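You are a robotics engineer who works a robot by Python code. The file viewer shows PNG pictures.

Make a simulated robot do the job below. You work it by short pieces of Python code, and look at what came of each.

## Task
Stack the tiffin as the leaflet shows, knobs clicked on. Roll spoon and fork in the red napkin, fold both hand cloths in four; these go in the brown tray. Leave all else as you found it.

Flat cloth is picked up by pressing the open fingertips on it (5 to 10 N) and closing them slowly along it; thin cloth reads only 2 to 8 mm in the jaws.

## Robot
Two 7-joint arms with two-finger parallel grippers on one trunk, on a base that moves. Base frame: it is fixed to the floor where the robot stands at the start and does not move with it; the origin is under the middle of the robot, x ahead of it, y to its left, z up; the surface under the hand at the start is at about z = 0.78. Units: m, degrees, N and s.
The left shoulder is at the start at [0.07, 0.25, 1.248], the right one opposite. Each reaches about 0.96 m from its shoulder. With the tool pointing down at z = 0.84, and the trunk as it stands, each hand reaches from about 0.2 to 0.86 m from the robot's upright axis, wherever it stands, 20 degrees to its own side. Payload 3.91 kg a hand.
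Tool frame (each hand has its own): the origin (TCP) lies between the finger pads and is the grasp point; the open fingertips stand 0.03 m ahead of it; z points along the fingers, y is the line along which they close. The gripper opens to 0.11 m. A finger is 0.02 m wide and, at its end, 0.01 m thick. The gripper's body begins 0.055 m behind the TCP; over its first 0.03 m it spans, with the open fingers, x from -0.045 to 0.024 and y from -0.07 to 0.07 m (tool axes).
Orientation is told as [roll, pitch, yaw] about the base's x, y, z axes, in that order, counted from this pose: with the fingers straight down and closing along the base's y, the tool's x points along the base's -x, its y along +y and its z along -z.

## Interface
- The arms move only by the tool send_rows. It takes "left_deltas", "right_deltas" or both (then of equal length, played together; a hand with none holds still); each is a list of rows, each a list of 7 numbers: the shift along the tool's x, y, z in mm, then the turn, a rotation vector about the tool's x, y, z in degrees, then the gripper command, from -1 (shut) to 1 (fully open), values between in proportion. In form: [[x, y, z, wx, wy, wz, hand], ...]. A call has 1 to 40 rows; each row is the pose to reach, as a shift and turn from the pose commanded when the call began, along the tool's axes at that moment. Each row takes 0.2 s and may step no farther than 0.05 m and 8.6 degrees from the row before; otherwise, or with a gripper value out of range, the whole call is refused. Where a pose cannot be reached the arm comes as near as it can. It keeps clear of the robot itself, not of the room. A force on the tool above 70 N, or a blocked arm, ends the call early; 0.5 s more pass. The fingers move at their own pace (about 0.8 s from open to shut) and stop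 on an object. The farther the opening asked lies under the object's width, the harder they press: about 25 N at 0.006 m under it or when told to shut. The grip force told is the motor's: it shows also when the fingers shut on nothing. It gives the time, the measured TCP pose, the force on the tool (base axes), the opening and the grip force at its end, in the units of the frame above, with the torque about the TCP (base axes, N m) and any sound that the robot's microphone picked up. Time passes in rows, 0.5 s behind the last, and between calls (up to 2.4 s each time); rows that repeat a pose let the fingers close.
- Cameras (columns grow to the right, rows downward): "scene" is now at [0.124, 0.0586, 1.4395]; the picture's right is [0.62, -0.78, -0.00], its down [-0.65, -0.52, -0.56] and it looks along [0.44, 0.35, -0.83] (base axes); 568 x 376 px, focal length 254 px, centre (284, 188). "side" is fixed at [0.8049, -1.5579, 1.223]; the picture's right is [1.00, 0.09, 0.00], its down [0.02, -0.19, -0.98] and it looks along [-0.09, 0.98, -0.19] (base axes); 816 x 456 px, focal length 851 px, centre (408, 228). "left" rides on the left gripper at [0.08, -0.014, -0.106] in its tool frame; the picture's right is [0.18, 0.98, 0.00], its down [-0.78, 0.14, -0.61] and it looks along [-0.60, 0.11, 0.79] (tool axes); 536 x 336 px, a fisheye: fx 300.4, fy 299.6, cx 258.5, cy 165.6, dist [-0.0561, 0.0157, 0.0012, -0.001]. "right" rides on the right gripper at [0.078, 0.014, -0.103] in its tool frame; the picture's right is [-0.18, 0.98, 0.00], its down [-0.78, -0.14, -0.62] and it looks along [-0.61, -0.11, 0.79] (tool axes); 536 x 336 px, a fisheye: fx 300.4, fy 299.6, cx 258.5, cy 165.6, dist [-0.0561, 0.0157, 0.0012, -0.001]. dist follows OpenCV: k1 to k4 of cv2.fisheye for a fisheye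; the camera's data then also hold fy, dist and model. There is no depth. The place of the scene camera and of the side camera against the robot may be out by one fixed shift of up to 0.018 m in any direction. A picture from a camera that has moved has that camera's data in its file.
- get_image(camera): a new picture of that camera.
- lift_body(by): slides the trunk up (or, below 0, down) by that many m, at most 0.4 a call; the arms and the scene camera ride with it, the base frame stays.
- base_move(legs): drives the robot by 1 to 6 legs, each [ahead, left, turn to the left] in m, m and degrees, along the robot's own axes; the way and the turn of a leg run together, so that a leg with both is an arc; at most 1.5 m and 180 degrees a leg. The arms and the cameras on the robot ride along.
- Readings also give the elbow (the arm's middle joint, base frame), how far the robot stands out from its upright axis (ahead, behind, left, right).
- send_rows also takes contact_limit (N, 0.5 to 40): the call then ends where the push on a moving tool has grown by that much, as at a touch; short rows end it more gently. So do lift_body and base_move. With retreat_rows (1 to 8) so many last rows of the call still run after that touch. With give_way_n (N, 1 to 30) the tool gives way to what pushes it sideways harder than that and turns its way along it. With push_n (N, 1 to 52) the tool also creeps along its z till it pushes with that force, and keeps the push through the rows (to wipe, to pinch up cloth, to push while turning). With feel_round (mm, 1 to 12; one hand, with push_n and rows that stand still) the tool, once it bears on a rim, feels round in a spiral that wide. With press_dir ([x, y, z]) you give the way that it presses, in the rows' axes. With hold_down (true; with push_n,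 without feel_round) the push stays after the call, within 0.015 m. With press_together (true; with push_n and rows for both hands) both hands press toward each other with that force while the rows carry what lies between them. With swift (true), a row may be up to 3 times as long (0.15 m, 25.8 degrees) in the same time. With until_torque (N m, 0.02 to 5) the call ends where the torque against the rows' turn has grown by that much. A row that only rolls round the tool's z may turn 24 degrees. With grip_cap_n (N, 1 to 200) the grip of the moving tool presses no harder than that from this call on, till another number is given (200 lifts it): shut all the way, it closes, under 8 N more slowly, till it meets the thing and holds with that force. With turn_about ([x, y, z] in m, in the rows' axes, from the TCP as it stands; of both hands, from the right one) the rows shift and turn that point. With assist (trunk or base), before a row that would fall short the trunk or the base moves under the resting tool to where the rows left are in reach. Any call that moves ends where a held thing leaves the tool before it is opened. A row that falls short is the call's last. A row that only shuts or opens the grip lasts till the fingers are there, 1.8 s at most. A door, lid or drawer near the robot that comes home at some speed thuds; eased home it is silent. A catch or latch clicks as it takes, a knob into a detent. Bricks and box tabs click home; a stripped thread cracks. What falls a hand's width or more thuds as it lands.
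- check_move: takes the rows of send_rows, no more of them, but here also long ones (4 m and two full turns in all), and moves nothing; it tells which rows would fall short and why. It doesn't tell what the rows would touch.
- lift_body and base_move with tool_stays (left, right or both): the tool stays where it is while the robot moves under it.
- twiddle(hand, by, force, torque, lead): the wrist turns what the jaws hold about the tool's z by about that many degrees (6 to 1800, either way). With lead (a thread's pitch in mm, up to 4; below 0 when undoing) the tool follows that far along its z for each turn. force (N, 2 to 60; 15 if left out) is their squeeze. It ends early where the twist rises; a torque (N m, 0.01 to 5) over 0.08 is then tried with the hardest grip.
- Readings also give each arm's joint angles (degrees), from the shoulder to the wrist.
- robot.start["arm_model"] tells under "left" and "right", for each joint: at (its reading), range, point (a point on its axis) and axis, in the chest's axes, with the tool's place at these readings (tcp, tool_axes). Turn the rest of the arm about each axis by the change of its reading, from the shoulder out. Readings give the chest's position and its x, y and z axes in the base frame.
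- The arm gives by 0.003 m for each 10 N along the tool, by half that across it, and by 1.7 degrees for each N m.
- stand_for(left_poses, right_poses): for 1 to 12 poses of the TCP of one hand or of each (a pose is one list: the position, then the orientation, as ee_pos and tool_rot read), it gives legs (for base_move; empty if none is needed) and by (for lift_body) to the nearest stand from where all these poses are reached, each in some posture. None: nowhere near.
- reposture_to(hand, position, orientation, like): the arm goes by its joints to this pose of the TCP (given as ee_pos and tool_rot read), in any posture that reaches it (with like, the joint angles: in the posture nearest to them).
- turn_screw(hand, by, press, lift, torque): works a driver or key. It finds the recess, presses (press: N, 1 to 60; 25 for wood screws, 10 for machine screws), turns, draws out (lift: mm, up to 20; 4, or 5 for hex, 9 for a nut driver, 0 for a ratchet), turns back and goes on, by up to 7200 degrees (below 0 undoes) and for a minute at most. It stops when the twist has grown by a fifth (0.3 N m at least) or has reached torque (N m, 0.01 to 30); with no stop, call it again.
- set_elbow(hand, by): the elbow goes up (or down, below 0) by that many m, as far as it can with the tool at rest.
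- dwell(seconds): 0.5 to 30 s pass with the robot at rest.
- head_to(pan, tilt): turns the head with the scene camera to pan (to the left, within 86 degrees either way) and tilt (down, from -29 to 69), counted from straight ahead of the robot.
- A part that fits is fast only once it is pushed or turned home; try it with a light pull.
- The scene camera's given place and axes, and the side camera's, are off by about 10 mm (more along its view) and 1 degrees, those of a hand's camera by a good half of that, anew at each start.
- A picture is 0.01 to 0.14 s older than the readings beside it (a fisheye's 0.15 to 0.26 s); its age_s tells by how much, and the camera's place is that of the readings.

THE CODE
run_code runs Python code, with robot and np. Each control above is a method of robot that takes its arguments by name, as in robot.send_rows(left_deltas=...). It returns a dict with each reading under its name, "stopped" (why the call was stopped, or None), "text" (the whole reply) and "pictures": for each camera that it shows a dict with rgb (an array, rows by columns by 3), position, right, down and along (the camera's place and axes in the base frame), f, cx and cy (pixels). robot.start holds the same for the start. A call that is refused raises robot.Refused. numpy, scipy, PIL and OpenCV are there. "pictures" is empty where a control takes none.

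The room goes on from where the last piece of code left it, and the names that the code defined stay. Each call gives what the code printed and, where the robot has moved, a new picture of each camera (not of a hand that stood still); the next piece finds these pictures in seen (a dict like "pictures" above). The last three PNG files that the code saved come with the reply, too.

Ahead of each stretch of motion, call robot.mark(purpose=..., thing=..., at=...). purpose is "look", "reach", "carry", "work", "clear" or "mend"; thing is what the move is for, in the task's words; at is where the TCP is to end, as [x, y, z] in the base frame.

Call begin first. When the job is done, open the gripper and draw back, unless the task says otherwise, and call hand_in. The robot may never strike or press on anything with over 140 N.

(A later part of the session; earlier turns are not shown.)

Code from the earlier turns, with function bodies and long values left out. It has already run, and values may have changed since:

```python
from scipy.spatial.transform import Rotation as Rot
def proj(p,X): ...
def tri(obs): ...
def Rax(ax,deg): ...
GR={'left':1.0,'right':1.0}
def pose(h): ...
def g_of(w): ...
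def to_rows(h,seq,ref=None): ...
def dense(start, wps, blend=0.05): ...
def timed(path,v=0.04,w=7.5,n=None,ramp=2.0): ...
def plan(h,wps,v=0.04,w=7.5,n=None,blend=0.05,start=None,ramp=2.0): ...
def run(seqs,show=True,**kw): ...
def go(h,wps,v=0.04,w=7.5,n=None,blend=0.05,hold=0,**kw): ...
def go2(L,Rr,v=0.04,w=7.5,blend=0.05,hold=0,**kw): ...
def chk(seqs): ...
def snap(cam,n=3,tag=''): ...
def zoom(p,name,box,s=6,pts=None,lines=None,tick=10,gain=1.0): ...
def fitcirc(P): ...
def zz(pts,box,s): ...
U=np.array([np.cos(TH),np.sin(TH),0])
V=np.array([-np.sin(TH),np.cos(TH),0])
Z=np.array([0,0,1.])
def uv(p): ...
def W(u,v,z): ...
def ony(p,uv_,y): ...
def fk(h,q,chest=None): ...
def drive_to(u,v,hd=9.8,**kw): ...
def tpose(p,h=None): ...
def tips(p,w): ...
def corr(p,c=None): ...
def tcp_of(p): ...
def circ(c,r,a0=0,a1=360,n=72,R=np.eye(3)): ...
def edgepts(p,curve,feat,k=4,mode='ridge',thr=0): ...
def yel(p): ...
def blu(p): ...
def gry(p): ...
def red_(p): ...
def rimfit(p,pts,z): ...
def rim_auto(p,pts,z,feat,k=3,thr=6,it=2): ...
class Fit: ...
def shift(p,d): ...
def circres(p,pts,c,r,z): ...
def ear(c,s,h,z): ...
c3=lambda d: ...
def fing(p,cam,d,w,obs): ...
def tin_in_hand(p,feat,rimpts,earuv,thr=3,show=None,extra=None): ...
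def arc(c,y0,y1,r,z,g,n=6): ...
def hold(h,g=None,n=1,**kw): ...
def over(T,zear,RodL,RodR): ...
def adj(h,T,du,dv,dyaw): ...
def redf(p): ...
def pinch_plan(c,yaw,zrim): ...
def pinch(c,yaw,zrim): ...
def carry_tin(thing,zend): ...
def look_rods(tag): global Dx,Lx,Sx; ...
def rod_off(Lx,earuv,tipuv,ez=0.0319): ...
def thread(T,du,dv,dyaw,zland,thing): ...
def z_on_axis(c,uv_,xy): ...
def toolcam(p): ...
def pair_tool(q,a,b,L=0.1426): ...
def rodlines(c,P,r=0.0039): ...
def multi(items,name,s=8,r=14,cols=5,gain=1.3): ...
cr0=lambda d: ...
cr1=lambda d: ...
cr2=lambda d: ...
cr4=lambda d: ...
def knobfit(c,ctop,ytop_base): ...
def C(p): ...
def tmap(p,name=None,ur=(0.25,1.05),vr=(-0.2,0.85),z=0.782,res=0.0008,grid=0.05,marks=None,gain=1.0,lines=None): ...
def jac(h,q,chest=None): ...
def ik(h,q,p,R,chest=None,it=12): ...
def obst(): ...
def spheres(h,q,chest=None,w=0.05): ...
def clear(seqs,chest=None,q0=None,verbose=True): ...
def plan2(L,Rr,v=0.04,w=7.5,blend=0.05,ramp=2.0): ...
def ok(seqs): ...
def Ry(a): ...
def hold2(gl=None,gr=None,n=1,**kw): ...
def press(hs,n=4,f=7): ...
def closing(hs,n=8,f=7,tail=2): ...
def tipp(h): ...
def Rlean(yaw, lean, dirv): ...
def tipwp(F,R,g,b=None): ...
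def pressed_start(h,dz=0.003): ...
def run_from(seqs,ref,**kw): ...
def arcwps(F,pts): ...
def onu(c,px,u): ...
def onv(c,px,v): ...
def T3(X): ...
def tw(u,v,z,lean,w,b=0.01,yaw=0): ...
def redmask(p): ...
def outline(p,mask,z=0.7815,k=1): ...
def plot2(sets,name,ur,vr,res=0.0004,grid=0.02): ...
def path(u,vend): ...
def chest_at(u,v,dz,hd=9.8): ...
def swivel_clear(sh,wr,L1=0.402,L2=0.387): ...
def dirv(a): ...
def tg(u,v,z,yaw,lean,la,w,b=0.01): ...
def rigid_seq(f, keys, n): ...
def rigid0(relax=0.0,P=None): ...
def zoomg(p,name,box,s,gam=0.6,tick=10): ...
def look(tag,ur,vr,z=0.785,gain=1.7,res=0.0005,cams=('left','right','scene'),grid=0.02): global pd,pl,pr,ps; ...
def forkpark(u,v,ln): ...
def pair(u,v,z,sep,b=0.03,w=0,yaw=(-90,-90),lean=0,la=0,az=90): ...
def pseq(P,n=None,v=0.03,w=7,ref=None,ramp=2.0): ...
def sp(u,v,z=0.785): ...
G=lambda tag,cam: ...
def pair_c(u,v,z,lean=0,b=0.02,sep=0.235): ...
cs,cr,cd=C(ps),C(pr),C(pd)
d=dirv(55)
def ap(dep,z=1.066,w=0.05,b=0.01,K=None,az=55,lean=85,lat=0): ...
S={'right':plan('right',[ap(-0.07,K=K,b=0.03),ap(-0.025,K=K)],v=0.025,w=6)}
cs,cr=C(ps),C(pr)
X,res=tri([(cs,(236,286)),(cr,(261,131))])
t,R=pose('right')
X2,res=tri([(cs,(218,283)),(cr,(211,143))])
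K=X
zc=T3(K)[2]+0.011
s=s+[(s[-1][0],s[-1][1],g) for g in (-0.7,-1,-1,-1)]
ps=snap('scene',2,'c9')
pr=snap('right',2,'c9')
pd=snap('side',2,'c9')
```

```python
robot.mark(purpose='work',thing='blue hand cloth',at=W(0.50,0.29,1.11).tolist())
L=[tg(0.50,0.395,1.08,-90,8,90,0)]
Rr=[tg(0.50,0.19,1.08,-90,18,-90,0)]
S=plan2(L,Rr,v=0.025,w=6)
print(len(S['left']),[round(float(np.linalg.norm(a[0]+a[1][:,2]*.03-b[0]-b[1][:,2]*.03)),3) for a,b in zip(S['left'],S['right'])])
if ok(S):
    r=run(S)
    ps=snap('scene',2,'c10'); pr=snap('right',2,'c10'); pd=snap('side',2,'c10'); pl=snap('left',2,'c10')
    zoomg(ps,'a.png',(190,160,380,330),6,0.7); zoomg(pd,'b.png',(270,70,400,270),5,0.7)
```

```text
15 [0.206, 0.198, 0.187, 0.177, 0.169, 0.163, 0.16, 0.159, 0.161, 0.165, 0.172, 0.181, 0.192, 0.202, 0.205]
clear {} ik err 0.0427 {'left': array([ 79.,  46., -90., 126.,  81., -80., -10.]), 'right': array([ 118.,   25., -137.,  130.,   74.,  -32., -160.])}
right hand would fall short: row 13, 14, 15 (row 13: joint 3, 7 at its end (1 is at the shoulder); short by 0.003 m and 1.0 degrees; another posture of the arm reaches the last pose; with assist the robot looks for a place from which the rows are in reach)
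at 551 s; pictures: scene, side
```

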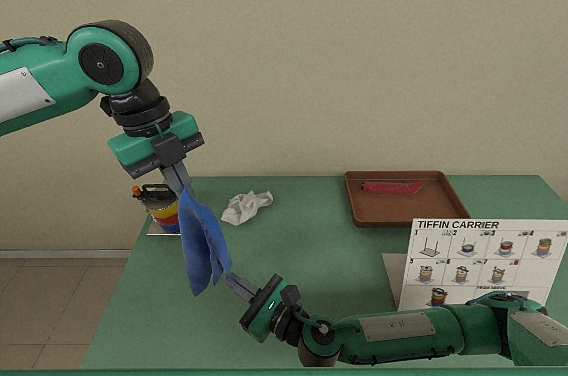

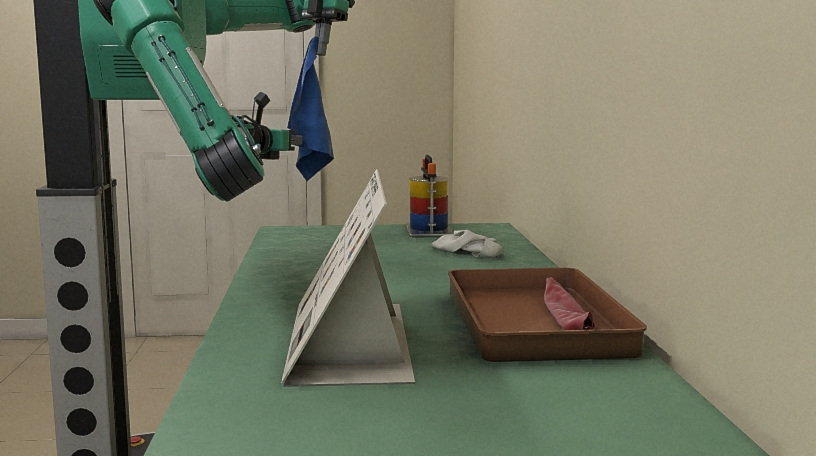

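```python
L=[tg(0.485,0.395,1.19,-112,9,60,0,0.03),tg(0.50,0.395,1.08,-90,8,90,0)]
Rr=[tg(0.475,0.24,1.07,-88,80,-88,0,0.02),tg(0.50,0.19,1.08,-90,18,-90,0)]
n1=10;n2=11
def two(L,Rr,ns,ref=None):
    # waypoint-synchronised two-hand path, smooth in time
    P={'left':L,'right':Rr}; out={}
    from scipy.interpolate import PchipInterpolator
    tk=np.r_[0,np.cumsum(ns)].astype(float); N=int(tk[-1]); 
    t=np.arange(1,N+1)/N; r=min(2.0,N/2)/N; tt=np.linspace(0,1,2001); vel=np.minimum(1,np.minimum(tt,1-tt)/r); c=np.r_[0,np.cumsum((vel[1:]+vel[:-1])/2)]; c/=c[-1]; s=np.interp(t,tt,c)*N
    for h,wp in P.items():
        if wp is None: continue
        st=ref[h] if ref and h in ref else (*pose(h),GR[h]); Ws=[st]+list(wp); R0=st[1]
        F=np.array([w[0]+0.03*w[1][:,2] for w in Ws]); g=np.array([w[2] for w in Ws])
        Q=np.array([Rot.from_matrix(w[1]).as_quat() for w in Ws])
        for i in range(1,len(Q)):
            if Q[i]@Q[i-1]<0: Q[i]*=-1
        I=PchipInterpolator(tk,np.c_[F,Q,g]); o=[]
        for k in I(s):
            R=Rot.from_quat(k[3:7]/np.linalg.norm(k[3:7])).as_matrix(); o.append((k[:3]-0.03*R[:,2],R,float(np.clip(k[7],-1,1))))
        out[h]=o
    return out
def steps(S):
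    for h,s in S.items():
        q=[(*pose(h),0)]+list(s); print(h,'n',len(s),'max step',round(max(np.linalg.norm(a[0]-b[0]) for a,b in zip(q[:-1],q[1:])),3),round(max(np.degrees(Rot.from_matrix(a[1].T@b[1]).magnitude()) for a,b in zip(q[:-1],q[1:])),1))
    if len(S)==2: print([round(float(np.linalg.norm(a[0]+a[1][:,2]*.03-b[0]-b[1][:,2]*.03)),3) for a,b in zip(S['left'],S['right'])])
S=two(L,Rr,[9,13]); steps(S); print(ok(S))
```

```text
left n 22 max step 0.01 3.1
right n 22 max step 0.027 7.7
[0.208, 0.204, 0.2, 0.197, 0.196, 0.196, 0.196, 0.196, 0.196, 0.196, 0.196, 0.196, 0.197, 0.198, 0.199, 0.2, 0.201, 0.202, 0.203, 0.204, 0.205, 0.205]
clear {} ik err 0.0002 {'left': array([ 80.,  46., -91., 126.,  81., -80., -10.]), 'right': array([  78.,   43.,  -90.,  125., -100.,   71.,   -8.])}
every row is in reach
True
at 551 s; pictures: scene, side
```

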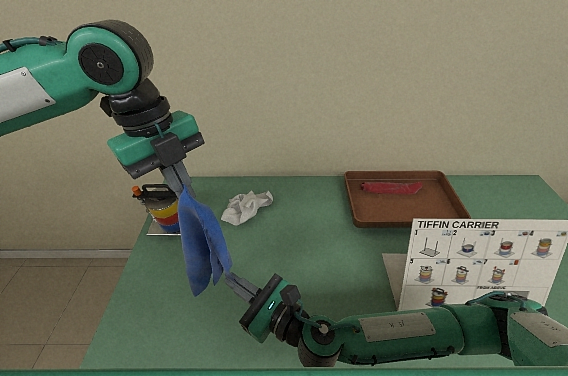

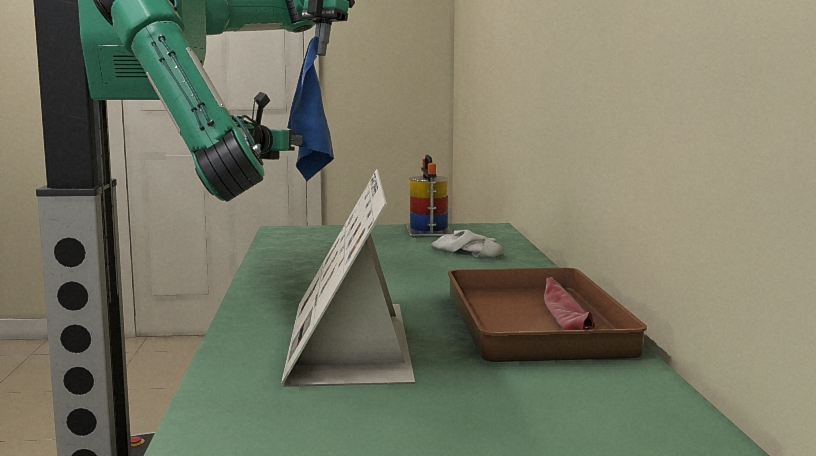

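```python
r=run(S)
ps=snap('scene',2,'c10'); pr=snap('right',2,'c10'); pd=snap('side',2,'c10'); pl=snap('left',2,'c10')
zoomg(ps,'a.png',(190,160,380,330),6,0.7); zoomg(pd,'b.png',(270,70,400,270),5,0.7)
```

```text
t 555.5 stopped: None
   > left joints allow a turn about the tool's z of: [160.0, -180.0]
   > right joints allow a turn about the tool's z of: [180.0, -160.0]
left p [0.4249, 0.4775, 1.1095] rot [-0.2, -8.0, -80.2] F [0.6, -0.1, 0.3] T [0.03, 0.07, -0.04] w 0.0018 gf 24.1 
    q [80.1, 45.3, -90.6, 126.4, 81.1, -80.1, -9.2] elbow [0.2781, 0.8461, 1.3161]
right p [0.4634, 0.2636, 1.1079] rot [-0.1, 18.0, -79.9] F [0.4, 0.0, -0.2] T [0.02, 0.05, 0.0] w 0.002 gf 22.7 
    q [76.5, 43.0, -88.1, 125.5, -100.0, 71.9, -8.0] elbow [0.4659, -0.166, 1.2961]
at 556 s; pictures: scene, right, left, side, a.png, b.png
```

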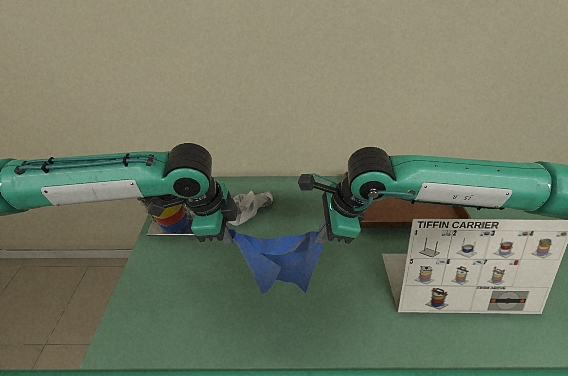

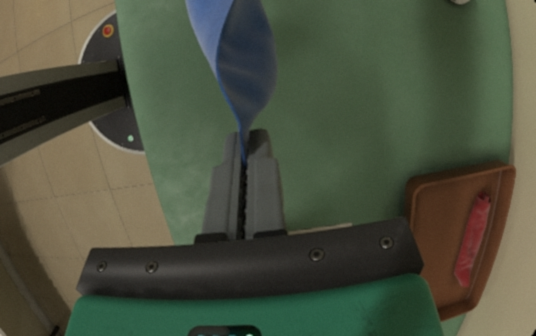

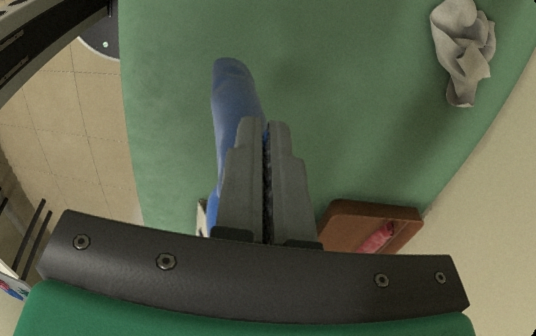

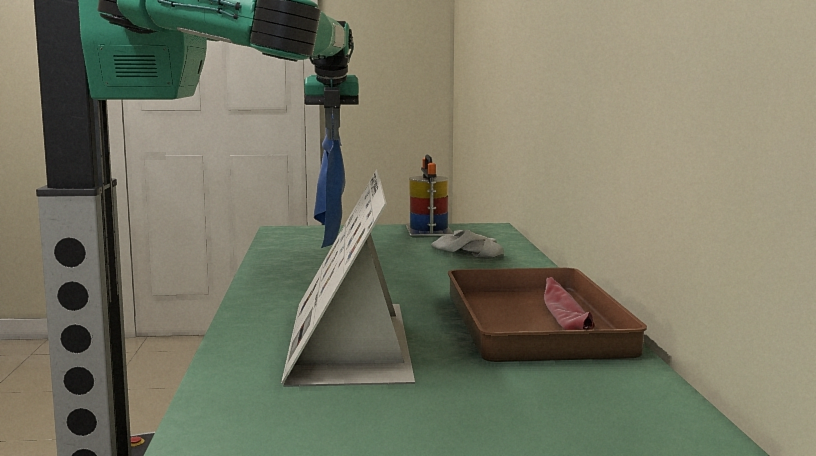

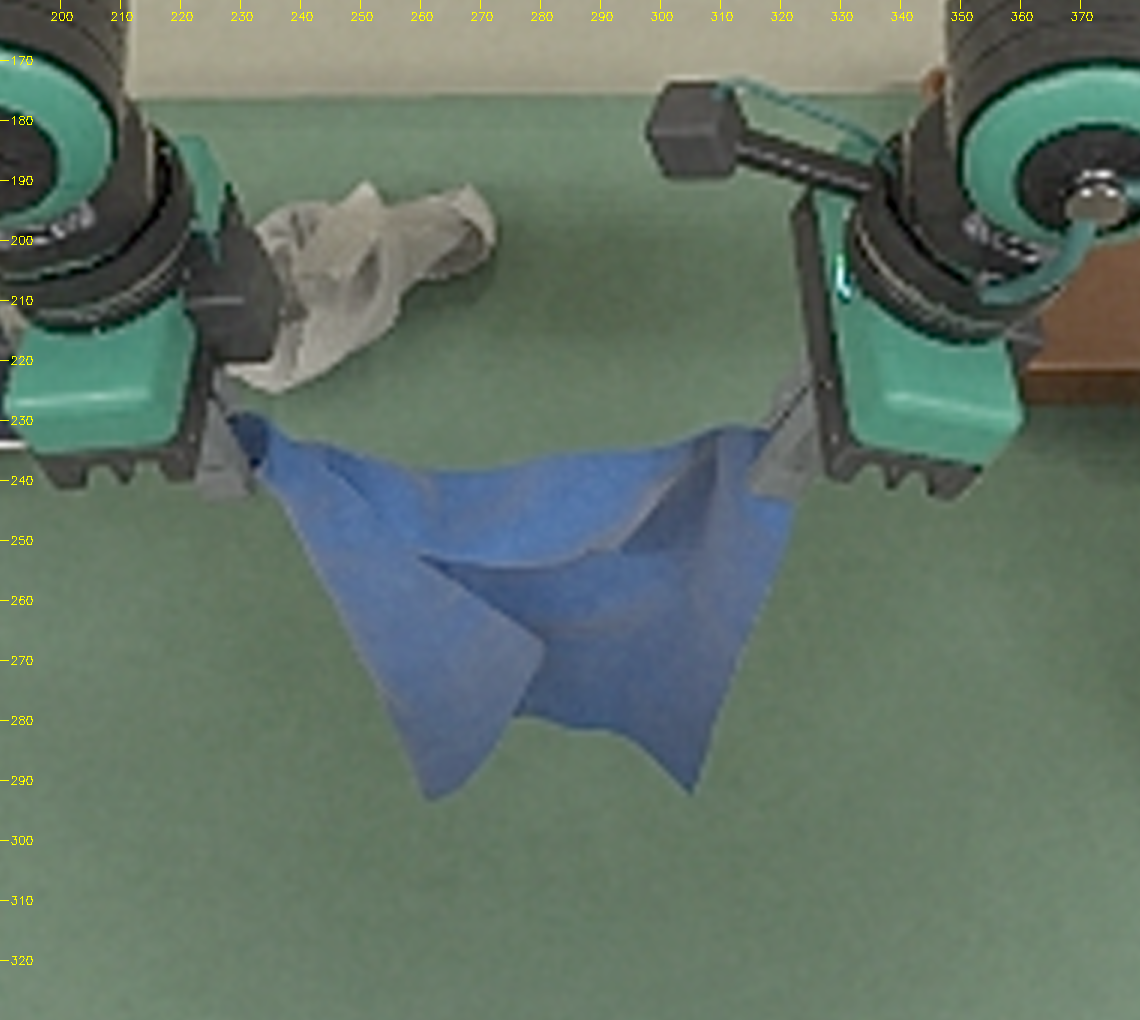

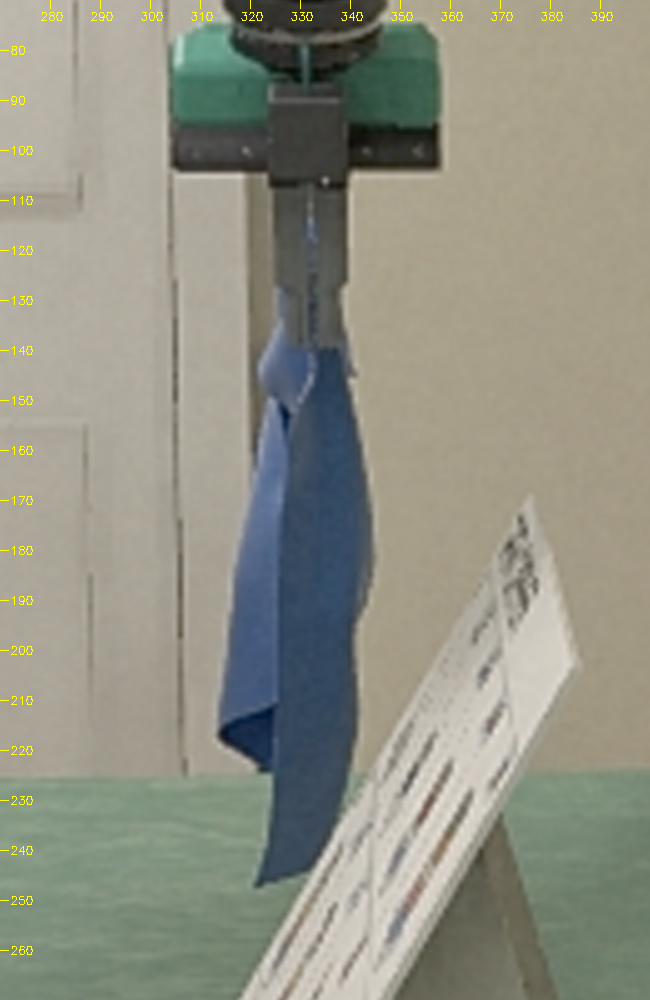

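```python
robot.mark(purpose='work',thing='blue hand cloth',at=W(0.50,0.42,1.11).tolist())
S=two([tg(0.50,0.4125,1.08,-90,8,90,0)],[tg(0.50,0.1725,1.08,-90,18,-90,0)],[6])
r=run(S,contact_limit=2.5)
print(np.linalg.norm(tipp('left')-tipp('right')))
ps=snap('scene',2,'c11'); pr=snap('right',2,'c11'); pd=snap('side',2,'c11'); pl=snap('left',2,'c11')
zoomg(ps,'a.png',(190,160,380,330),6,0.7); zoomg(pd,'b.png',(270,70,400,270),5,0.7)
```

```text
t 557.3 stopped: None
   > left joints allow a turn about the tool's z of: [160.0, -180.0]
   > right joints allow a turn about the tool's z of: [180.0, -160.0]
left p [0.4214, 0.495, 1.1102] rot [0.3, -8.0, -80.3] F [0.6, -0.6, 0.0] T [0.04, 0.06, -0.04] w 0.0018 gf 24.4 
    q [79.9, 48.4, -90.4, 127.3, 81.0, -79.8, -11.4] elbow [0.2608, 0.8581, 1.318]
right p [0.4643, 0.2462, 1.1087] rot [-0.1, 18.1, -80.4] F [0.4, 0.4, -0.3] T [0.01, 0.05, 0.01] w 0.002 gf 22.9 
    q [76.2, 45.9, -87.8, 126.7, -99.5, 71.6, -9.4] elbow [0.4551, -0.1831, 1.2979]
0.23897598690051952
at 558 s; pictures: scene, right, left, side, a.png, b.png
```

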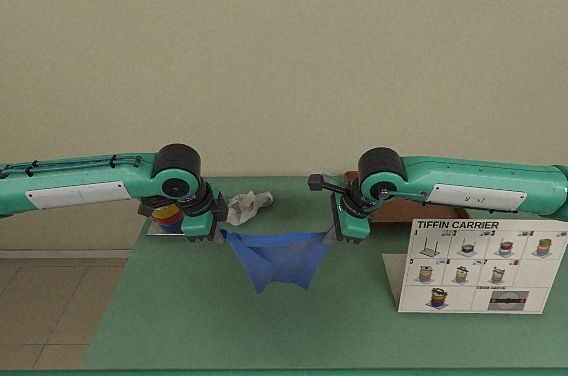

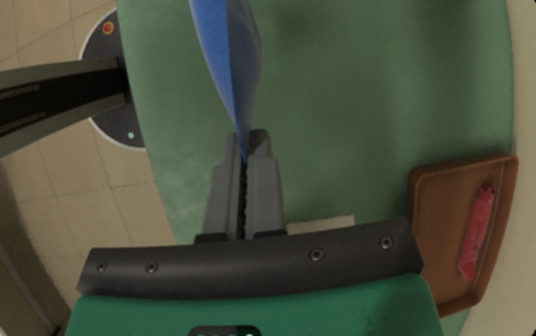

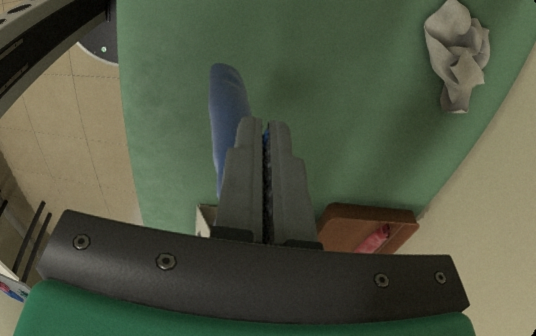

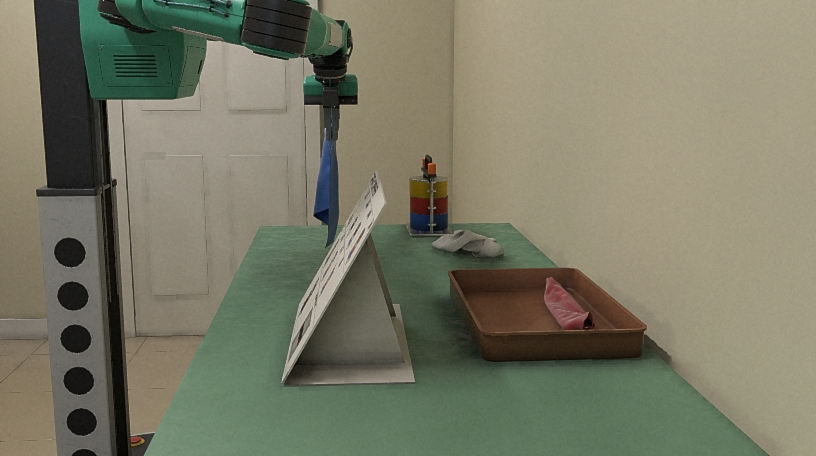

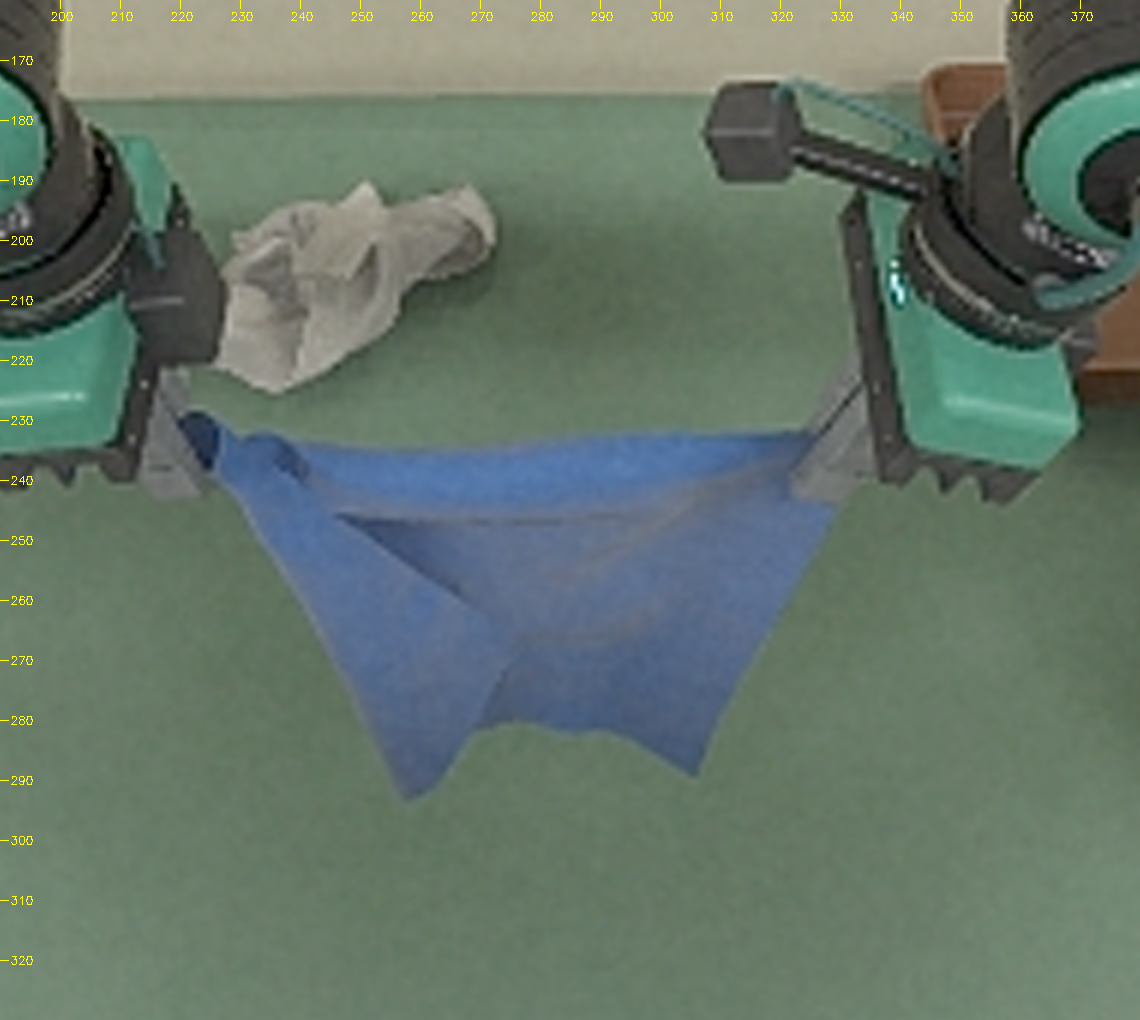

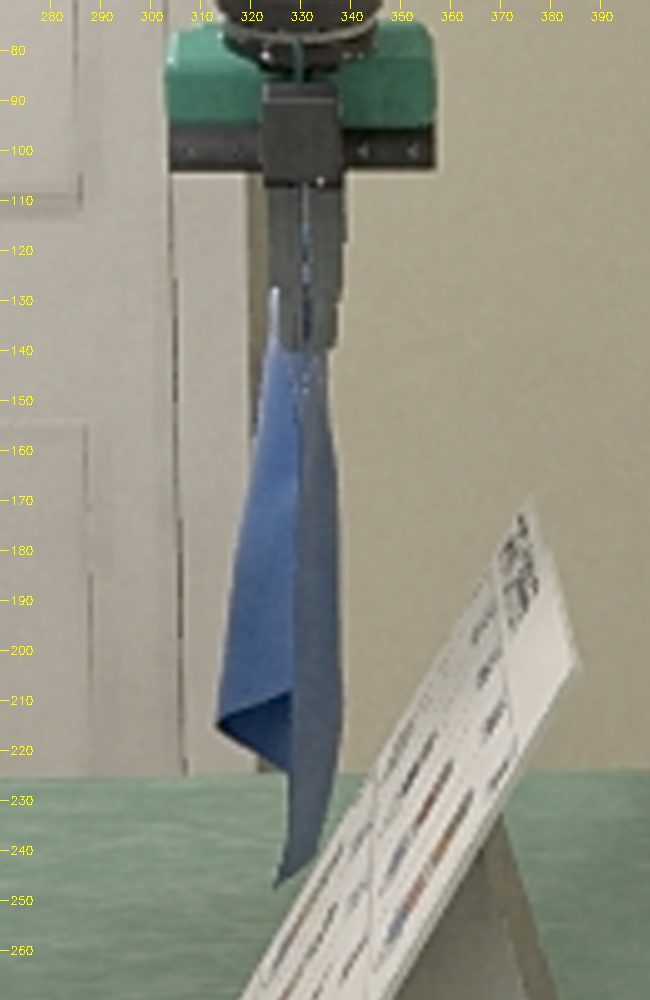

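```python
def Rfe(f,e):
    f=np.asarray(f,float); f=f/np.linalg.norm(f); x=-np.asarray(e,float); x=x-f*(x@f); x/=np.linalg.norm(x); return np.c_[x,np.cross(f,x),f]
def tR(u,v,z,R,w=0,b=0.01): return tipwp(W(u,v,z),R,g_of(w),b)
cs_=lambda a:np.cos(np.radians(a)); sn_=lambda a:np.sin(np.radians(a))
RL=Rfe(U*cs_(18)-Z*sn_(18),-V*cs_(40)-Z*sn_(40))
robot.mark(purpose='work',thing='blue hand cloth',at=W(0.57,0.41,1.09).tolist())
S=two([tR(0.605,0.408,1.085,RL)],[tg(0.60,0.1735,1.08,-90,18,-90,0)],[14]); steps(S)
if ok(S):
    r=run(S)
    ps=snap('scene',2,'c12'); pr=snap('right',2,'c12'); pd=snap('side',2,'c12'); pl=snap('left',2,'c12')
    zoomg(ps,'a.png',(190,150,380,300),6,0.7); zoomg(pd,'b.png',(300,70,430,270),5,0.7)
```

```text
left n 14 max step 0.008 7.2
right n 14 max step 0.008 0.0
[0.239, 0.239, 0.238, 0.238, 0.237, 0.237, 0.237, 0.236, 0.236, 0.236, 0.235, 0.235, 0.235, 0.235]
clear {} ik err 0.0001 {'left': array([  80.,   37., -122.,  131.,  -12.,  -94.,  -14.]), 'right': array([ 78.,  41., -86., 109., -93.,  72., -23.])}
every row is in reach
t 561.0 stopped: None
   > left joints allow a turn about the tool's z of: [180.0, -290.0]
   > right joints allow a turn about the tool's z of: [190.0, -140.0]
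left p [0.4982, 0.5005, 1.0939] rot [67.6, 36.4, -93.9] F [0.4, -0.2, 0.2] T [-0.02, 0.06, 0.04] w 0.0018 gf 24.2 
    q [80.6, 36.7, -122.9, 131.3, -11.7, -95.1, -13.3] elbow [0.319, 0.8071, 1.304]
right p [0.5634, 0.2639, 1.1084] rot [-0.1, 18.1, -80.4] F [0.3, 0.2, 0.0] T [0.0, 0.05, 0.02] w 0.002 gf 22.8 
    q [77.1, 40.9, -85.6, 109.3, -93.8, 72.5, -22.6] elbow [0.4739, -0.1531, 1.2989]
at 563 s; pictures: scene, right, left, side, a.png, b.png
```

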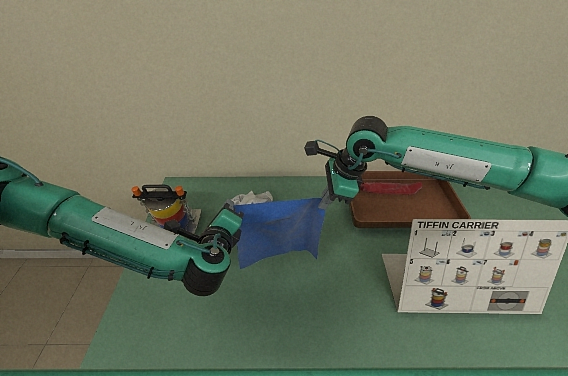

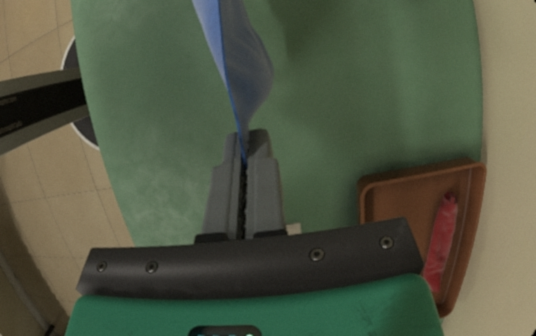

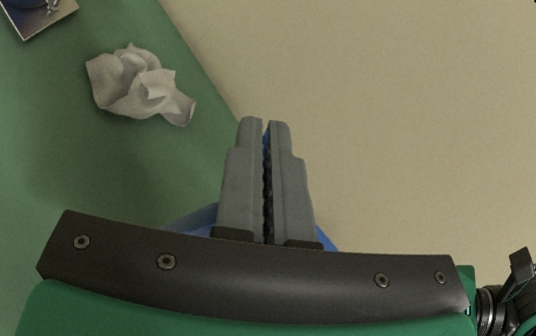

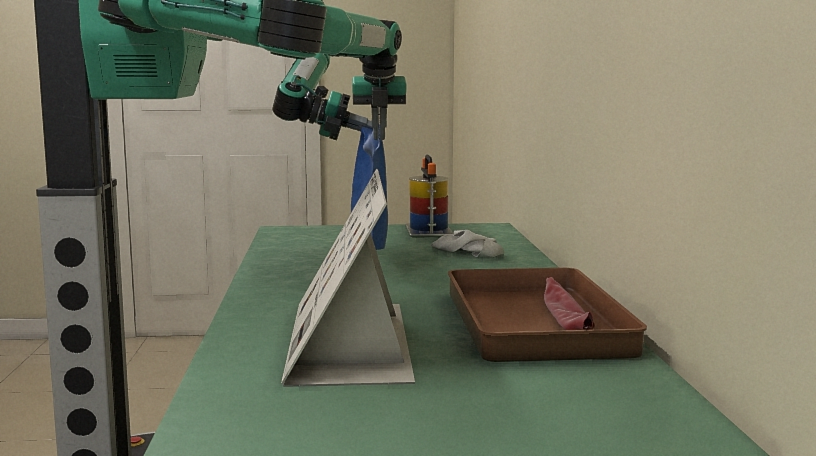

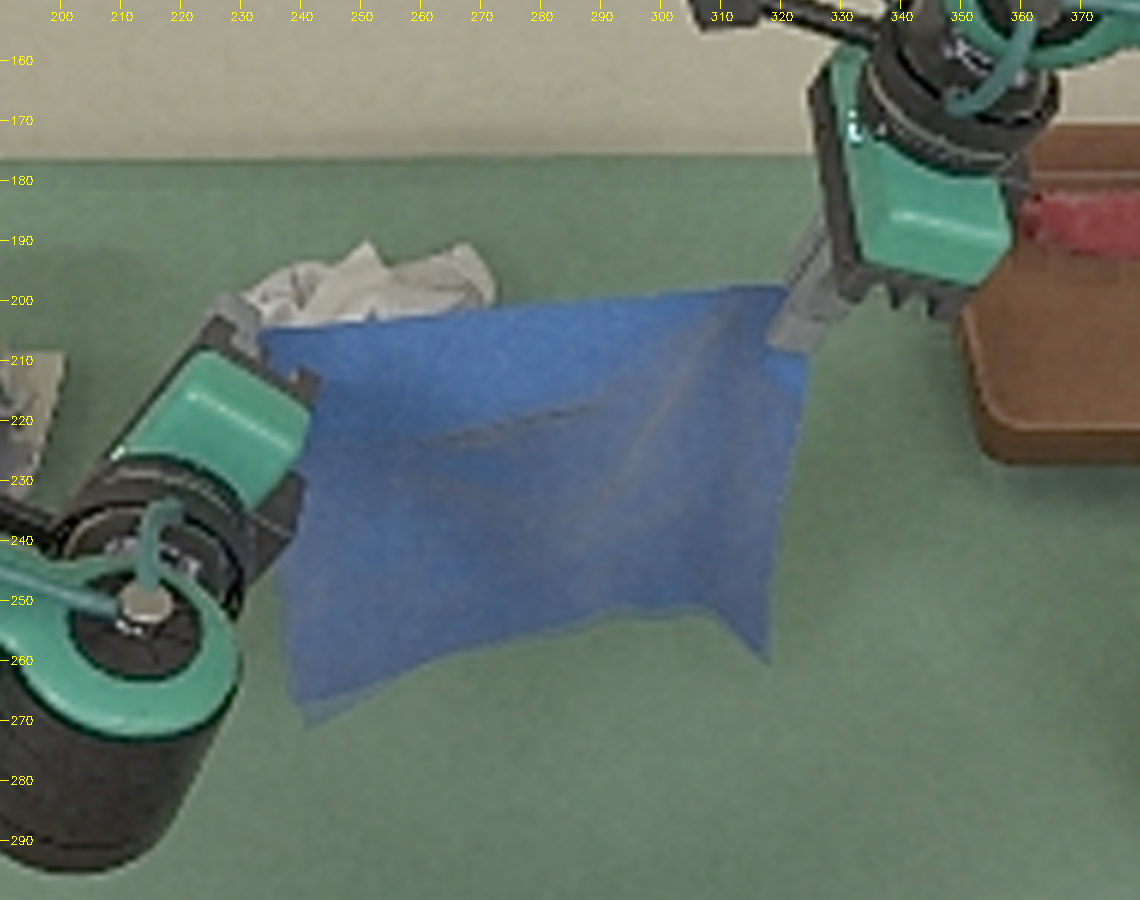

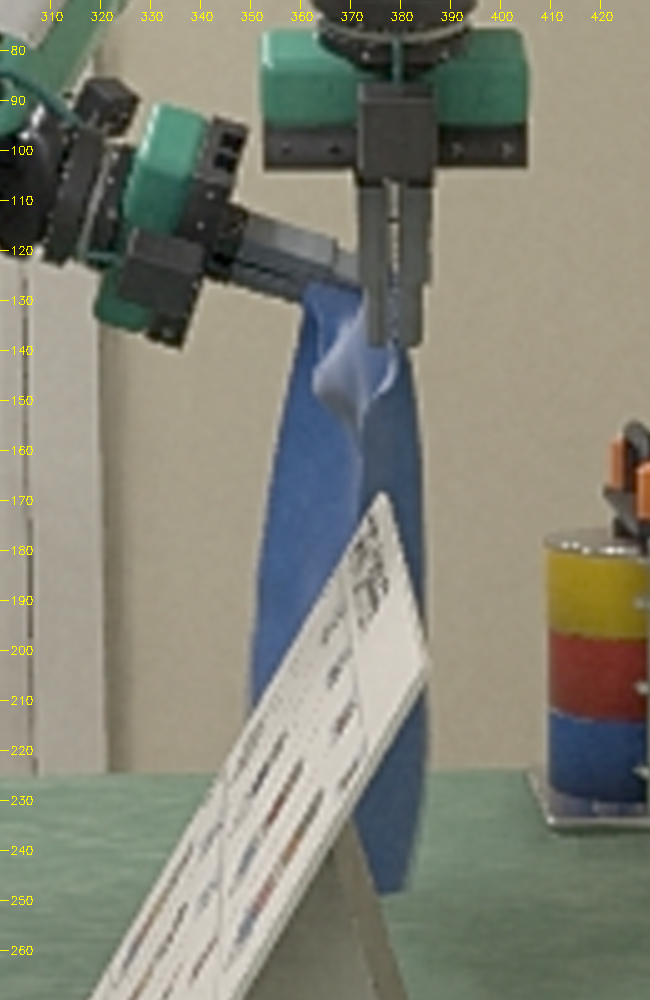

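```python
robot.mark(purpose='work',thing='blue hand cloth',at=W(0.46,0.29,0.93).tolist())
keys=[(0.665,1.05),(0.655,1.012),(0.565,0.945),(0.465,0.895)]
L=[tR(u+0.008,0.408,z+0.014,RL) for u,z in keys]; Rr=[tg(u,0.1735,z,-90,18,-90,0) for u,z in keys]
S=two(L,Rr,[5,3,6,6]); steps(S)
if ok(S):
    r=run(S)
    look('c13',(0.40,0.72),(0.10,0.48),z=0.782,res=0.0006,cams=('left','right','scene'))
    zoomg(ps,'a.png',(190,190,380,330),6,0.7); zoomg(pd,'b.png',(270,130,430,290),5,0.7)
```

```text
left n 20 max step 0.024 0.0
right n 20 max step 0.024 0.1
[0.235, 0.235, 0.235, 0.235, 0.235, 0.235, 0.235, 0.235, 0.235, 0.235, 0.235, 0.235, 0.235, 0.235, 0.235, 0.235, 0.235, 0.235, 0.235, 0.235]
clear {} ik err 0.0002 {'left': array([  56.,   29., -135.,  119.,  -34., -107.,   -3.]), 'right': array([  58.,   43.,  -97.,  118., -122.,   59.,  -10.])}
every row is in reach
t 568.0 stopped: None
   > left joints allow a turn about the tool's z of: [180.0, -270.0]
   > right joints allow a turn about the tool's z of: [240.0, -190.0]
left p [0.3684, 0.4772, 0.9187] rot [67.3, 36.0, -94.3] F [0.5, -0.1, 0.3] T [0.0, 0.08, 0.05] w 0.0018 gf 24.2 
    q [42.7, 36.9, -118.3, 119.3, -43.6, -97.7, -15.0] elbow [0.213, 0.7891, 1.118]
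right p [0.4308, 0.2404, 0.9235] rot [0.2, 18.2, -79.8] F [0.4, 0.0, -0.1] T [0.02, 0.05, 0.01] w 0.002 gf 22.4 
    q [57.8, 43.4, -97.4, 118.0, -122.3, 58.5, -10.8] elbow [0.425, -0.1751, 1.2029]
at 568 s; pictures: scene, right, left, side, c.png, a.png, b.png
```

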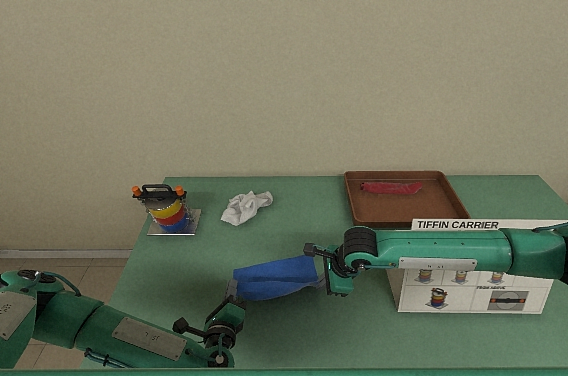

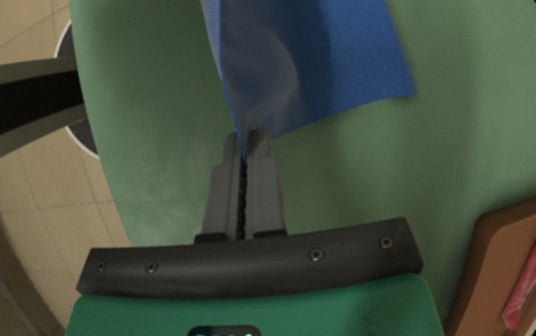

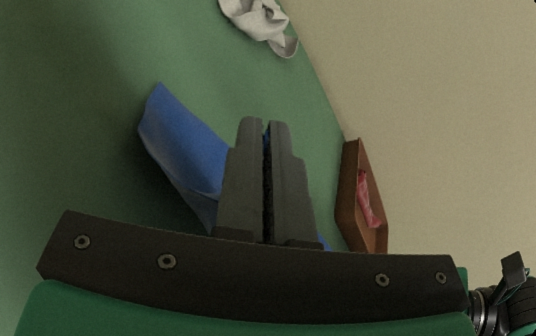

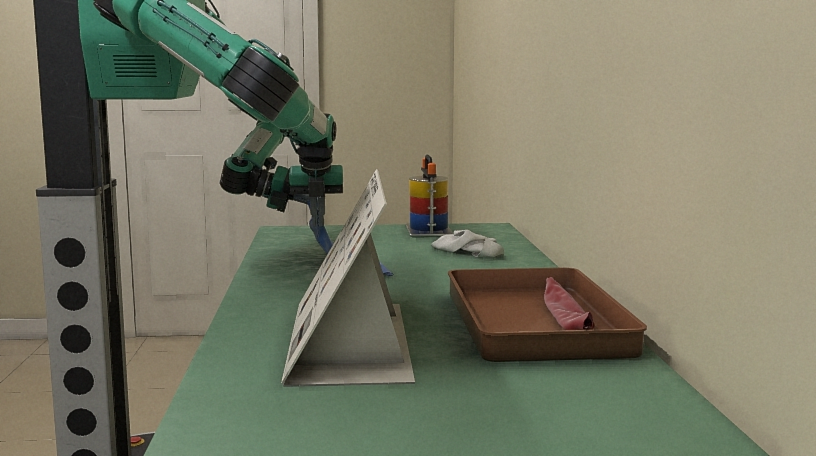

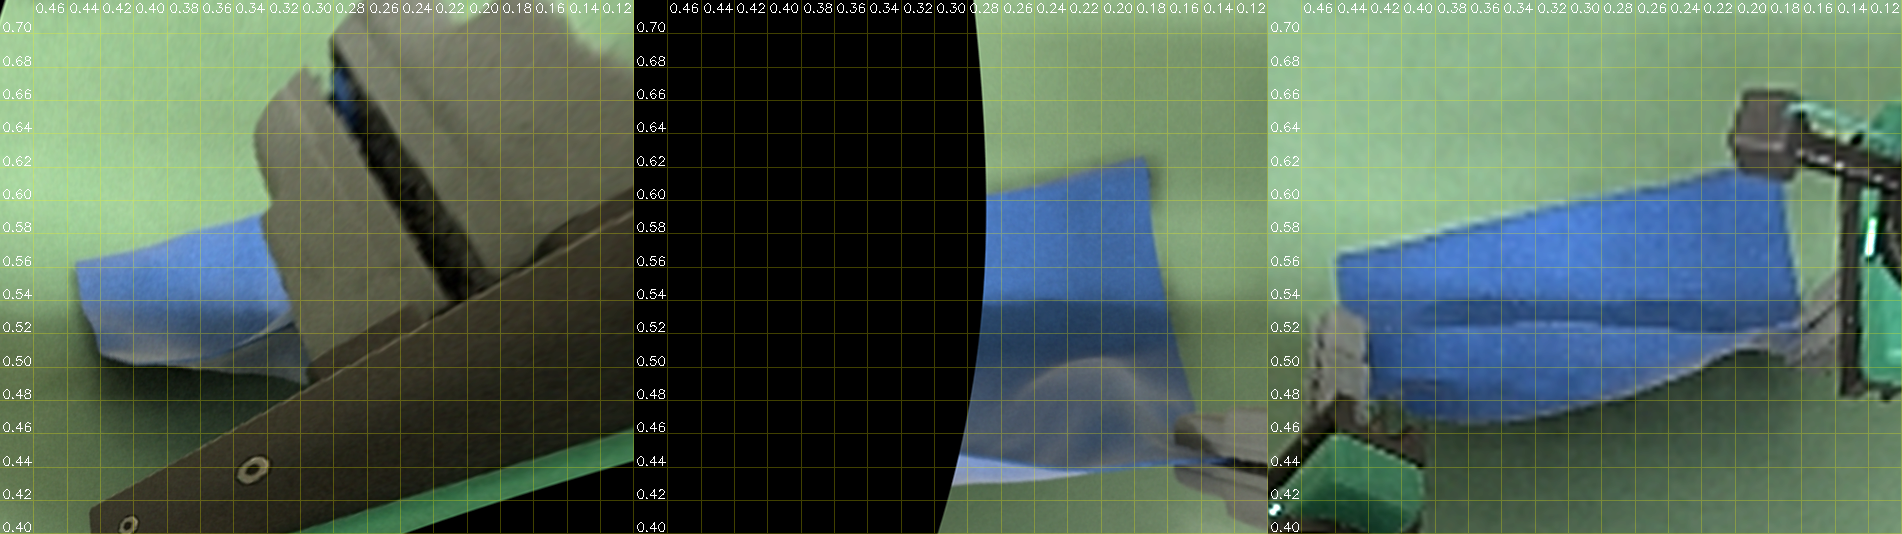

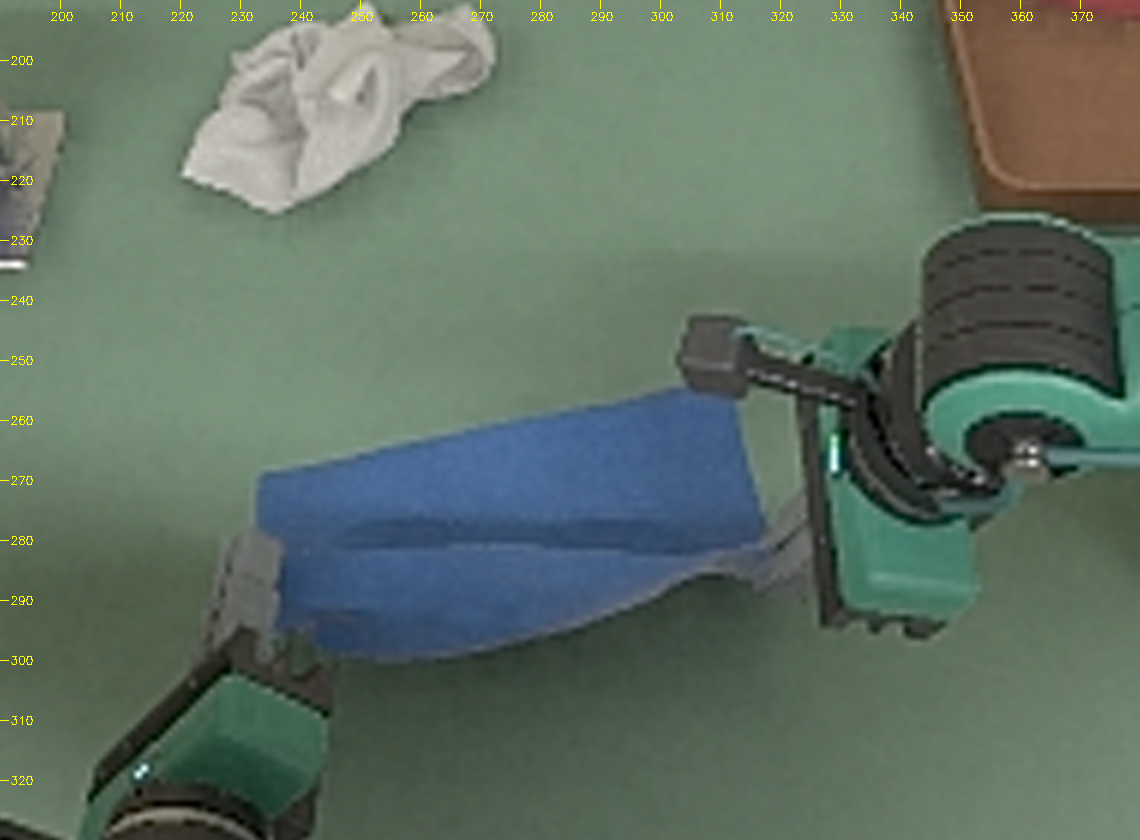

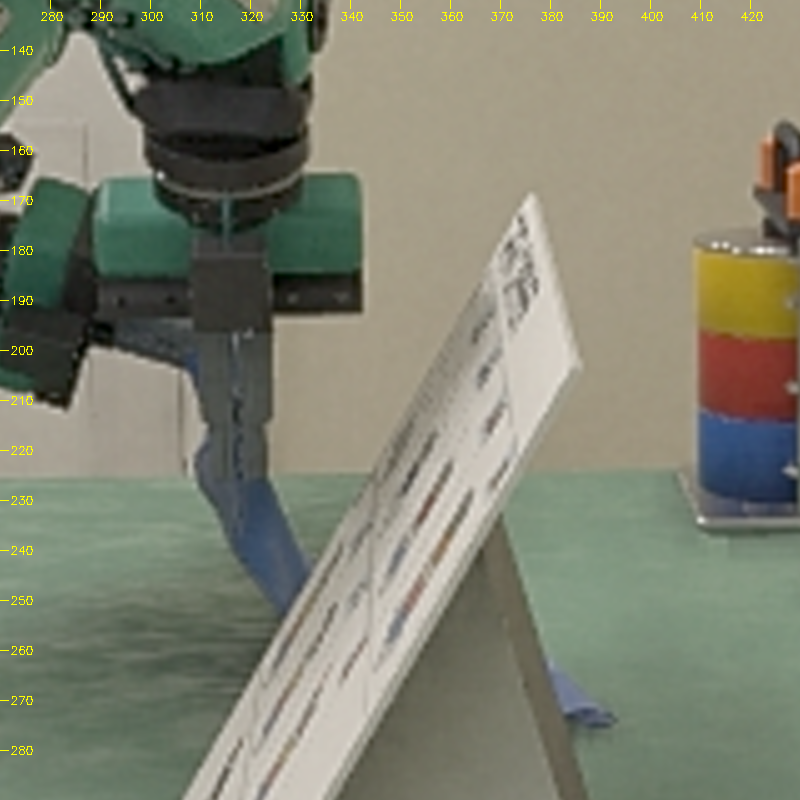

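```python
robot.mark(purpose='work',thing='blue hand cloth',at=W(0.58,0.30,0.82).tolist())
from scipy.spatial.transform import Slerp
def mixR(A,B,t): return A@Rot.from_rotvec(Rot.from_matrix(A.T@B).as_rotvec()*t).as_matrix()
az=13.3
RL0=pose('left')[1]; RR0=pose('right')[1]
RL1=Rlean(-122,12,dirv(180+az)); RR1=Rax(np.cross(Z,dirv(az)),22)@Rlean(-90+az,16,dirv(-90+az))
sd=dirv(180+az); Lf=W(0.5585,0.4205,0); Rf=W(0.6005,0.186,0)
def wp_(F,s,z,R,w=0): return tipwp(F+sd*s+Z*z,R,g_of(w),0.01)
L=[wp_(Lf,0.085,0.885,mixR(RL0,RL1,0.3)),wp_(Lf,0.04,0.845,mixR(RL0,RL1,0.7)),wp_(Lf,0.0,0.80,RL1)]
Rr=[wp_(Rf,0.085,0.872,mixR(RR0,RR1,0.3)),wp_(Rf,0.04,0.838,mixR(RR0,RR1,0.7)),wp_(Rf,0.0,0.80,RR1)]
S=two(L,Rr,[5,5,5]); steps(S)
if ok(S):
    r=run(S)
    look('c14',(0.40,0.68),(0.10,0.48),z=0.784,res=0.0006,cams=('left','right','scene'))
    zoomg(pl,'a.png',(100,20,420,260),4,0.7); zoomg(pr,'b.png',(60,0,380,240),4,0.7)
```

```text
left n 15 max step 0.017 6.0
right n 15 max step 0.014 2.6
[0.235, 0.234, 0.234, 0.236, 0.238, 0.24, 0.24, 0.239, 0.239, 0.238, 0.238, 0.238, 0.238, 0.238, 0.238]
clear {('left', 'table'): (0.088, 14), ('right', 'leaflet'): (0.056, 11, 10), ('right', 'table'): (0.07, 14)} ik err 0.0001 {'left': array([  56.,   35., -101.,   99.,   42.,  -66.,  -43.]), 'right': array([ 59.,  18., -95.,  61., -83.,  74., -61.])}
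every row is in reach
t 572.0 stopped: None
   > left joints allow a turn about the tool's z of: [160.0, -290.0]
   > right joints allow a turn about the tool's z of: [230.0, -110.0]
left p [0.4725, 0.5071, 0.8302] rot [8.6, 8.5, -111.2] F [1.0, -0.8, 0.7] T [-0.03, 0.05, 0.01] w 0.0018 gf 24.1 
    q [54.7, 35.3, -99.7, 99.8, 40.6, -67.7, -42.5] elbow [0.2709, 0.7881, 1.1688]
right p [0.5735, 0.2816, 0.8269] rot [-22.9, 14.7, -73.1] F [0.2, 1.0, -0.5] T [0.01, 0.06, -0.01] w 0.002 gf 22.9 
    q [59.1, 18.9, -95.1, 62.3, -83.9, 73.6, -60.2] elbow [0.4708, -0.015, 1.1681]
at 572 s; pictures: scene, right, left, side, c.png, a.png, b.png
```

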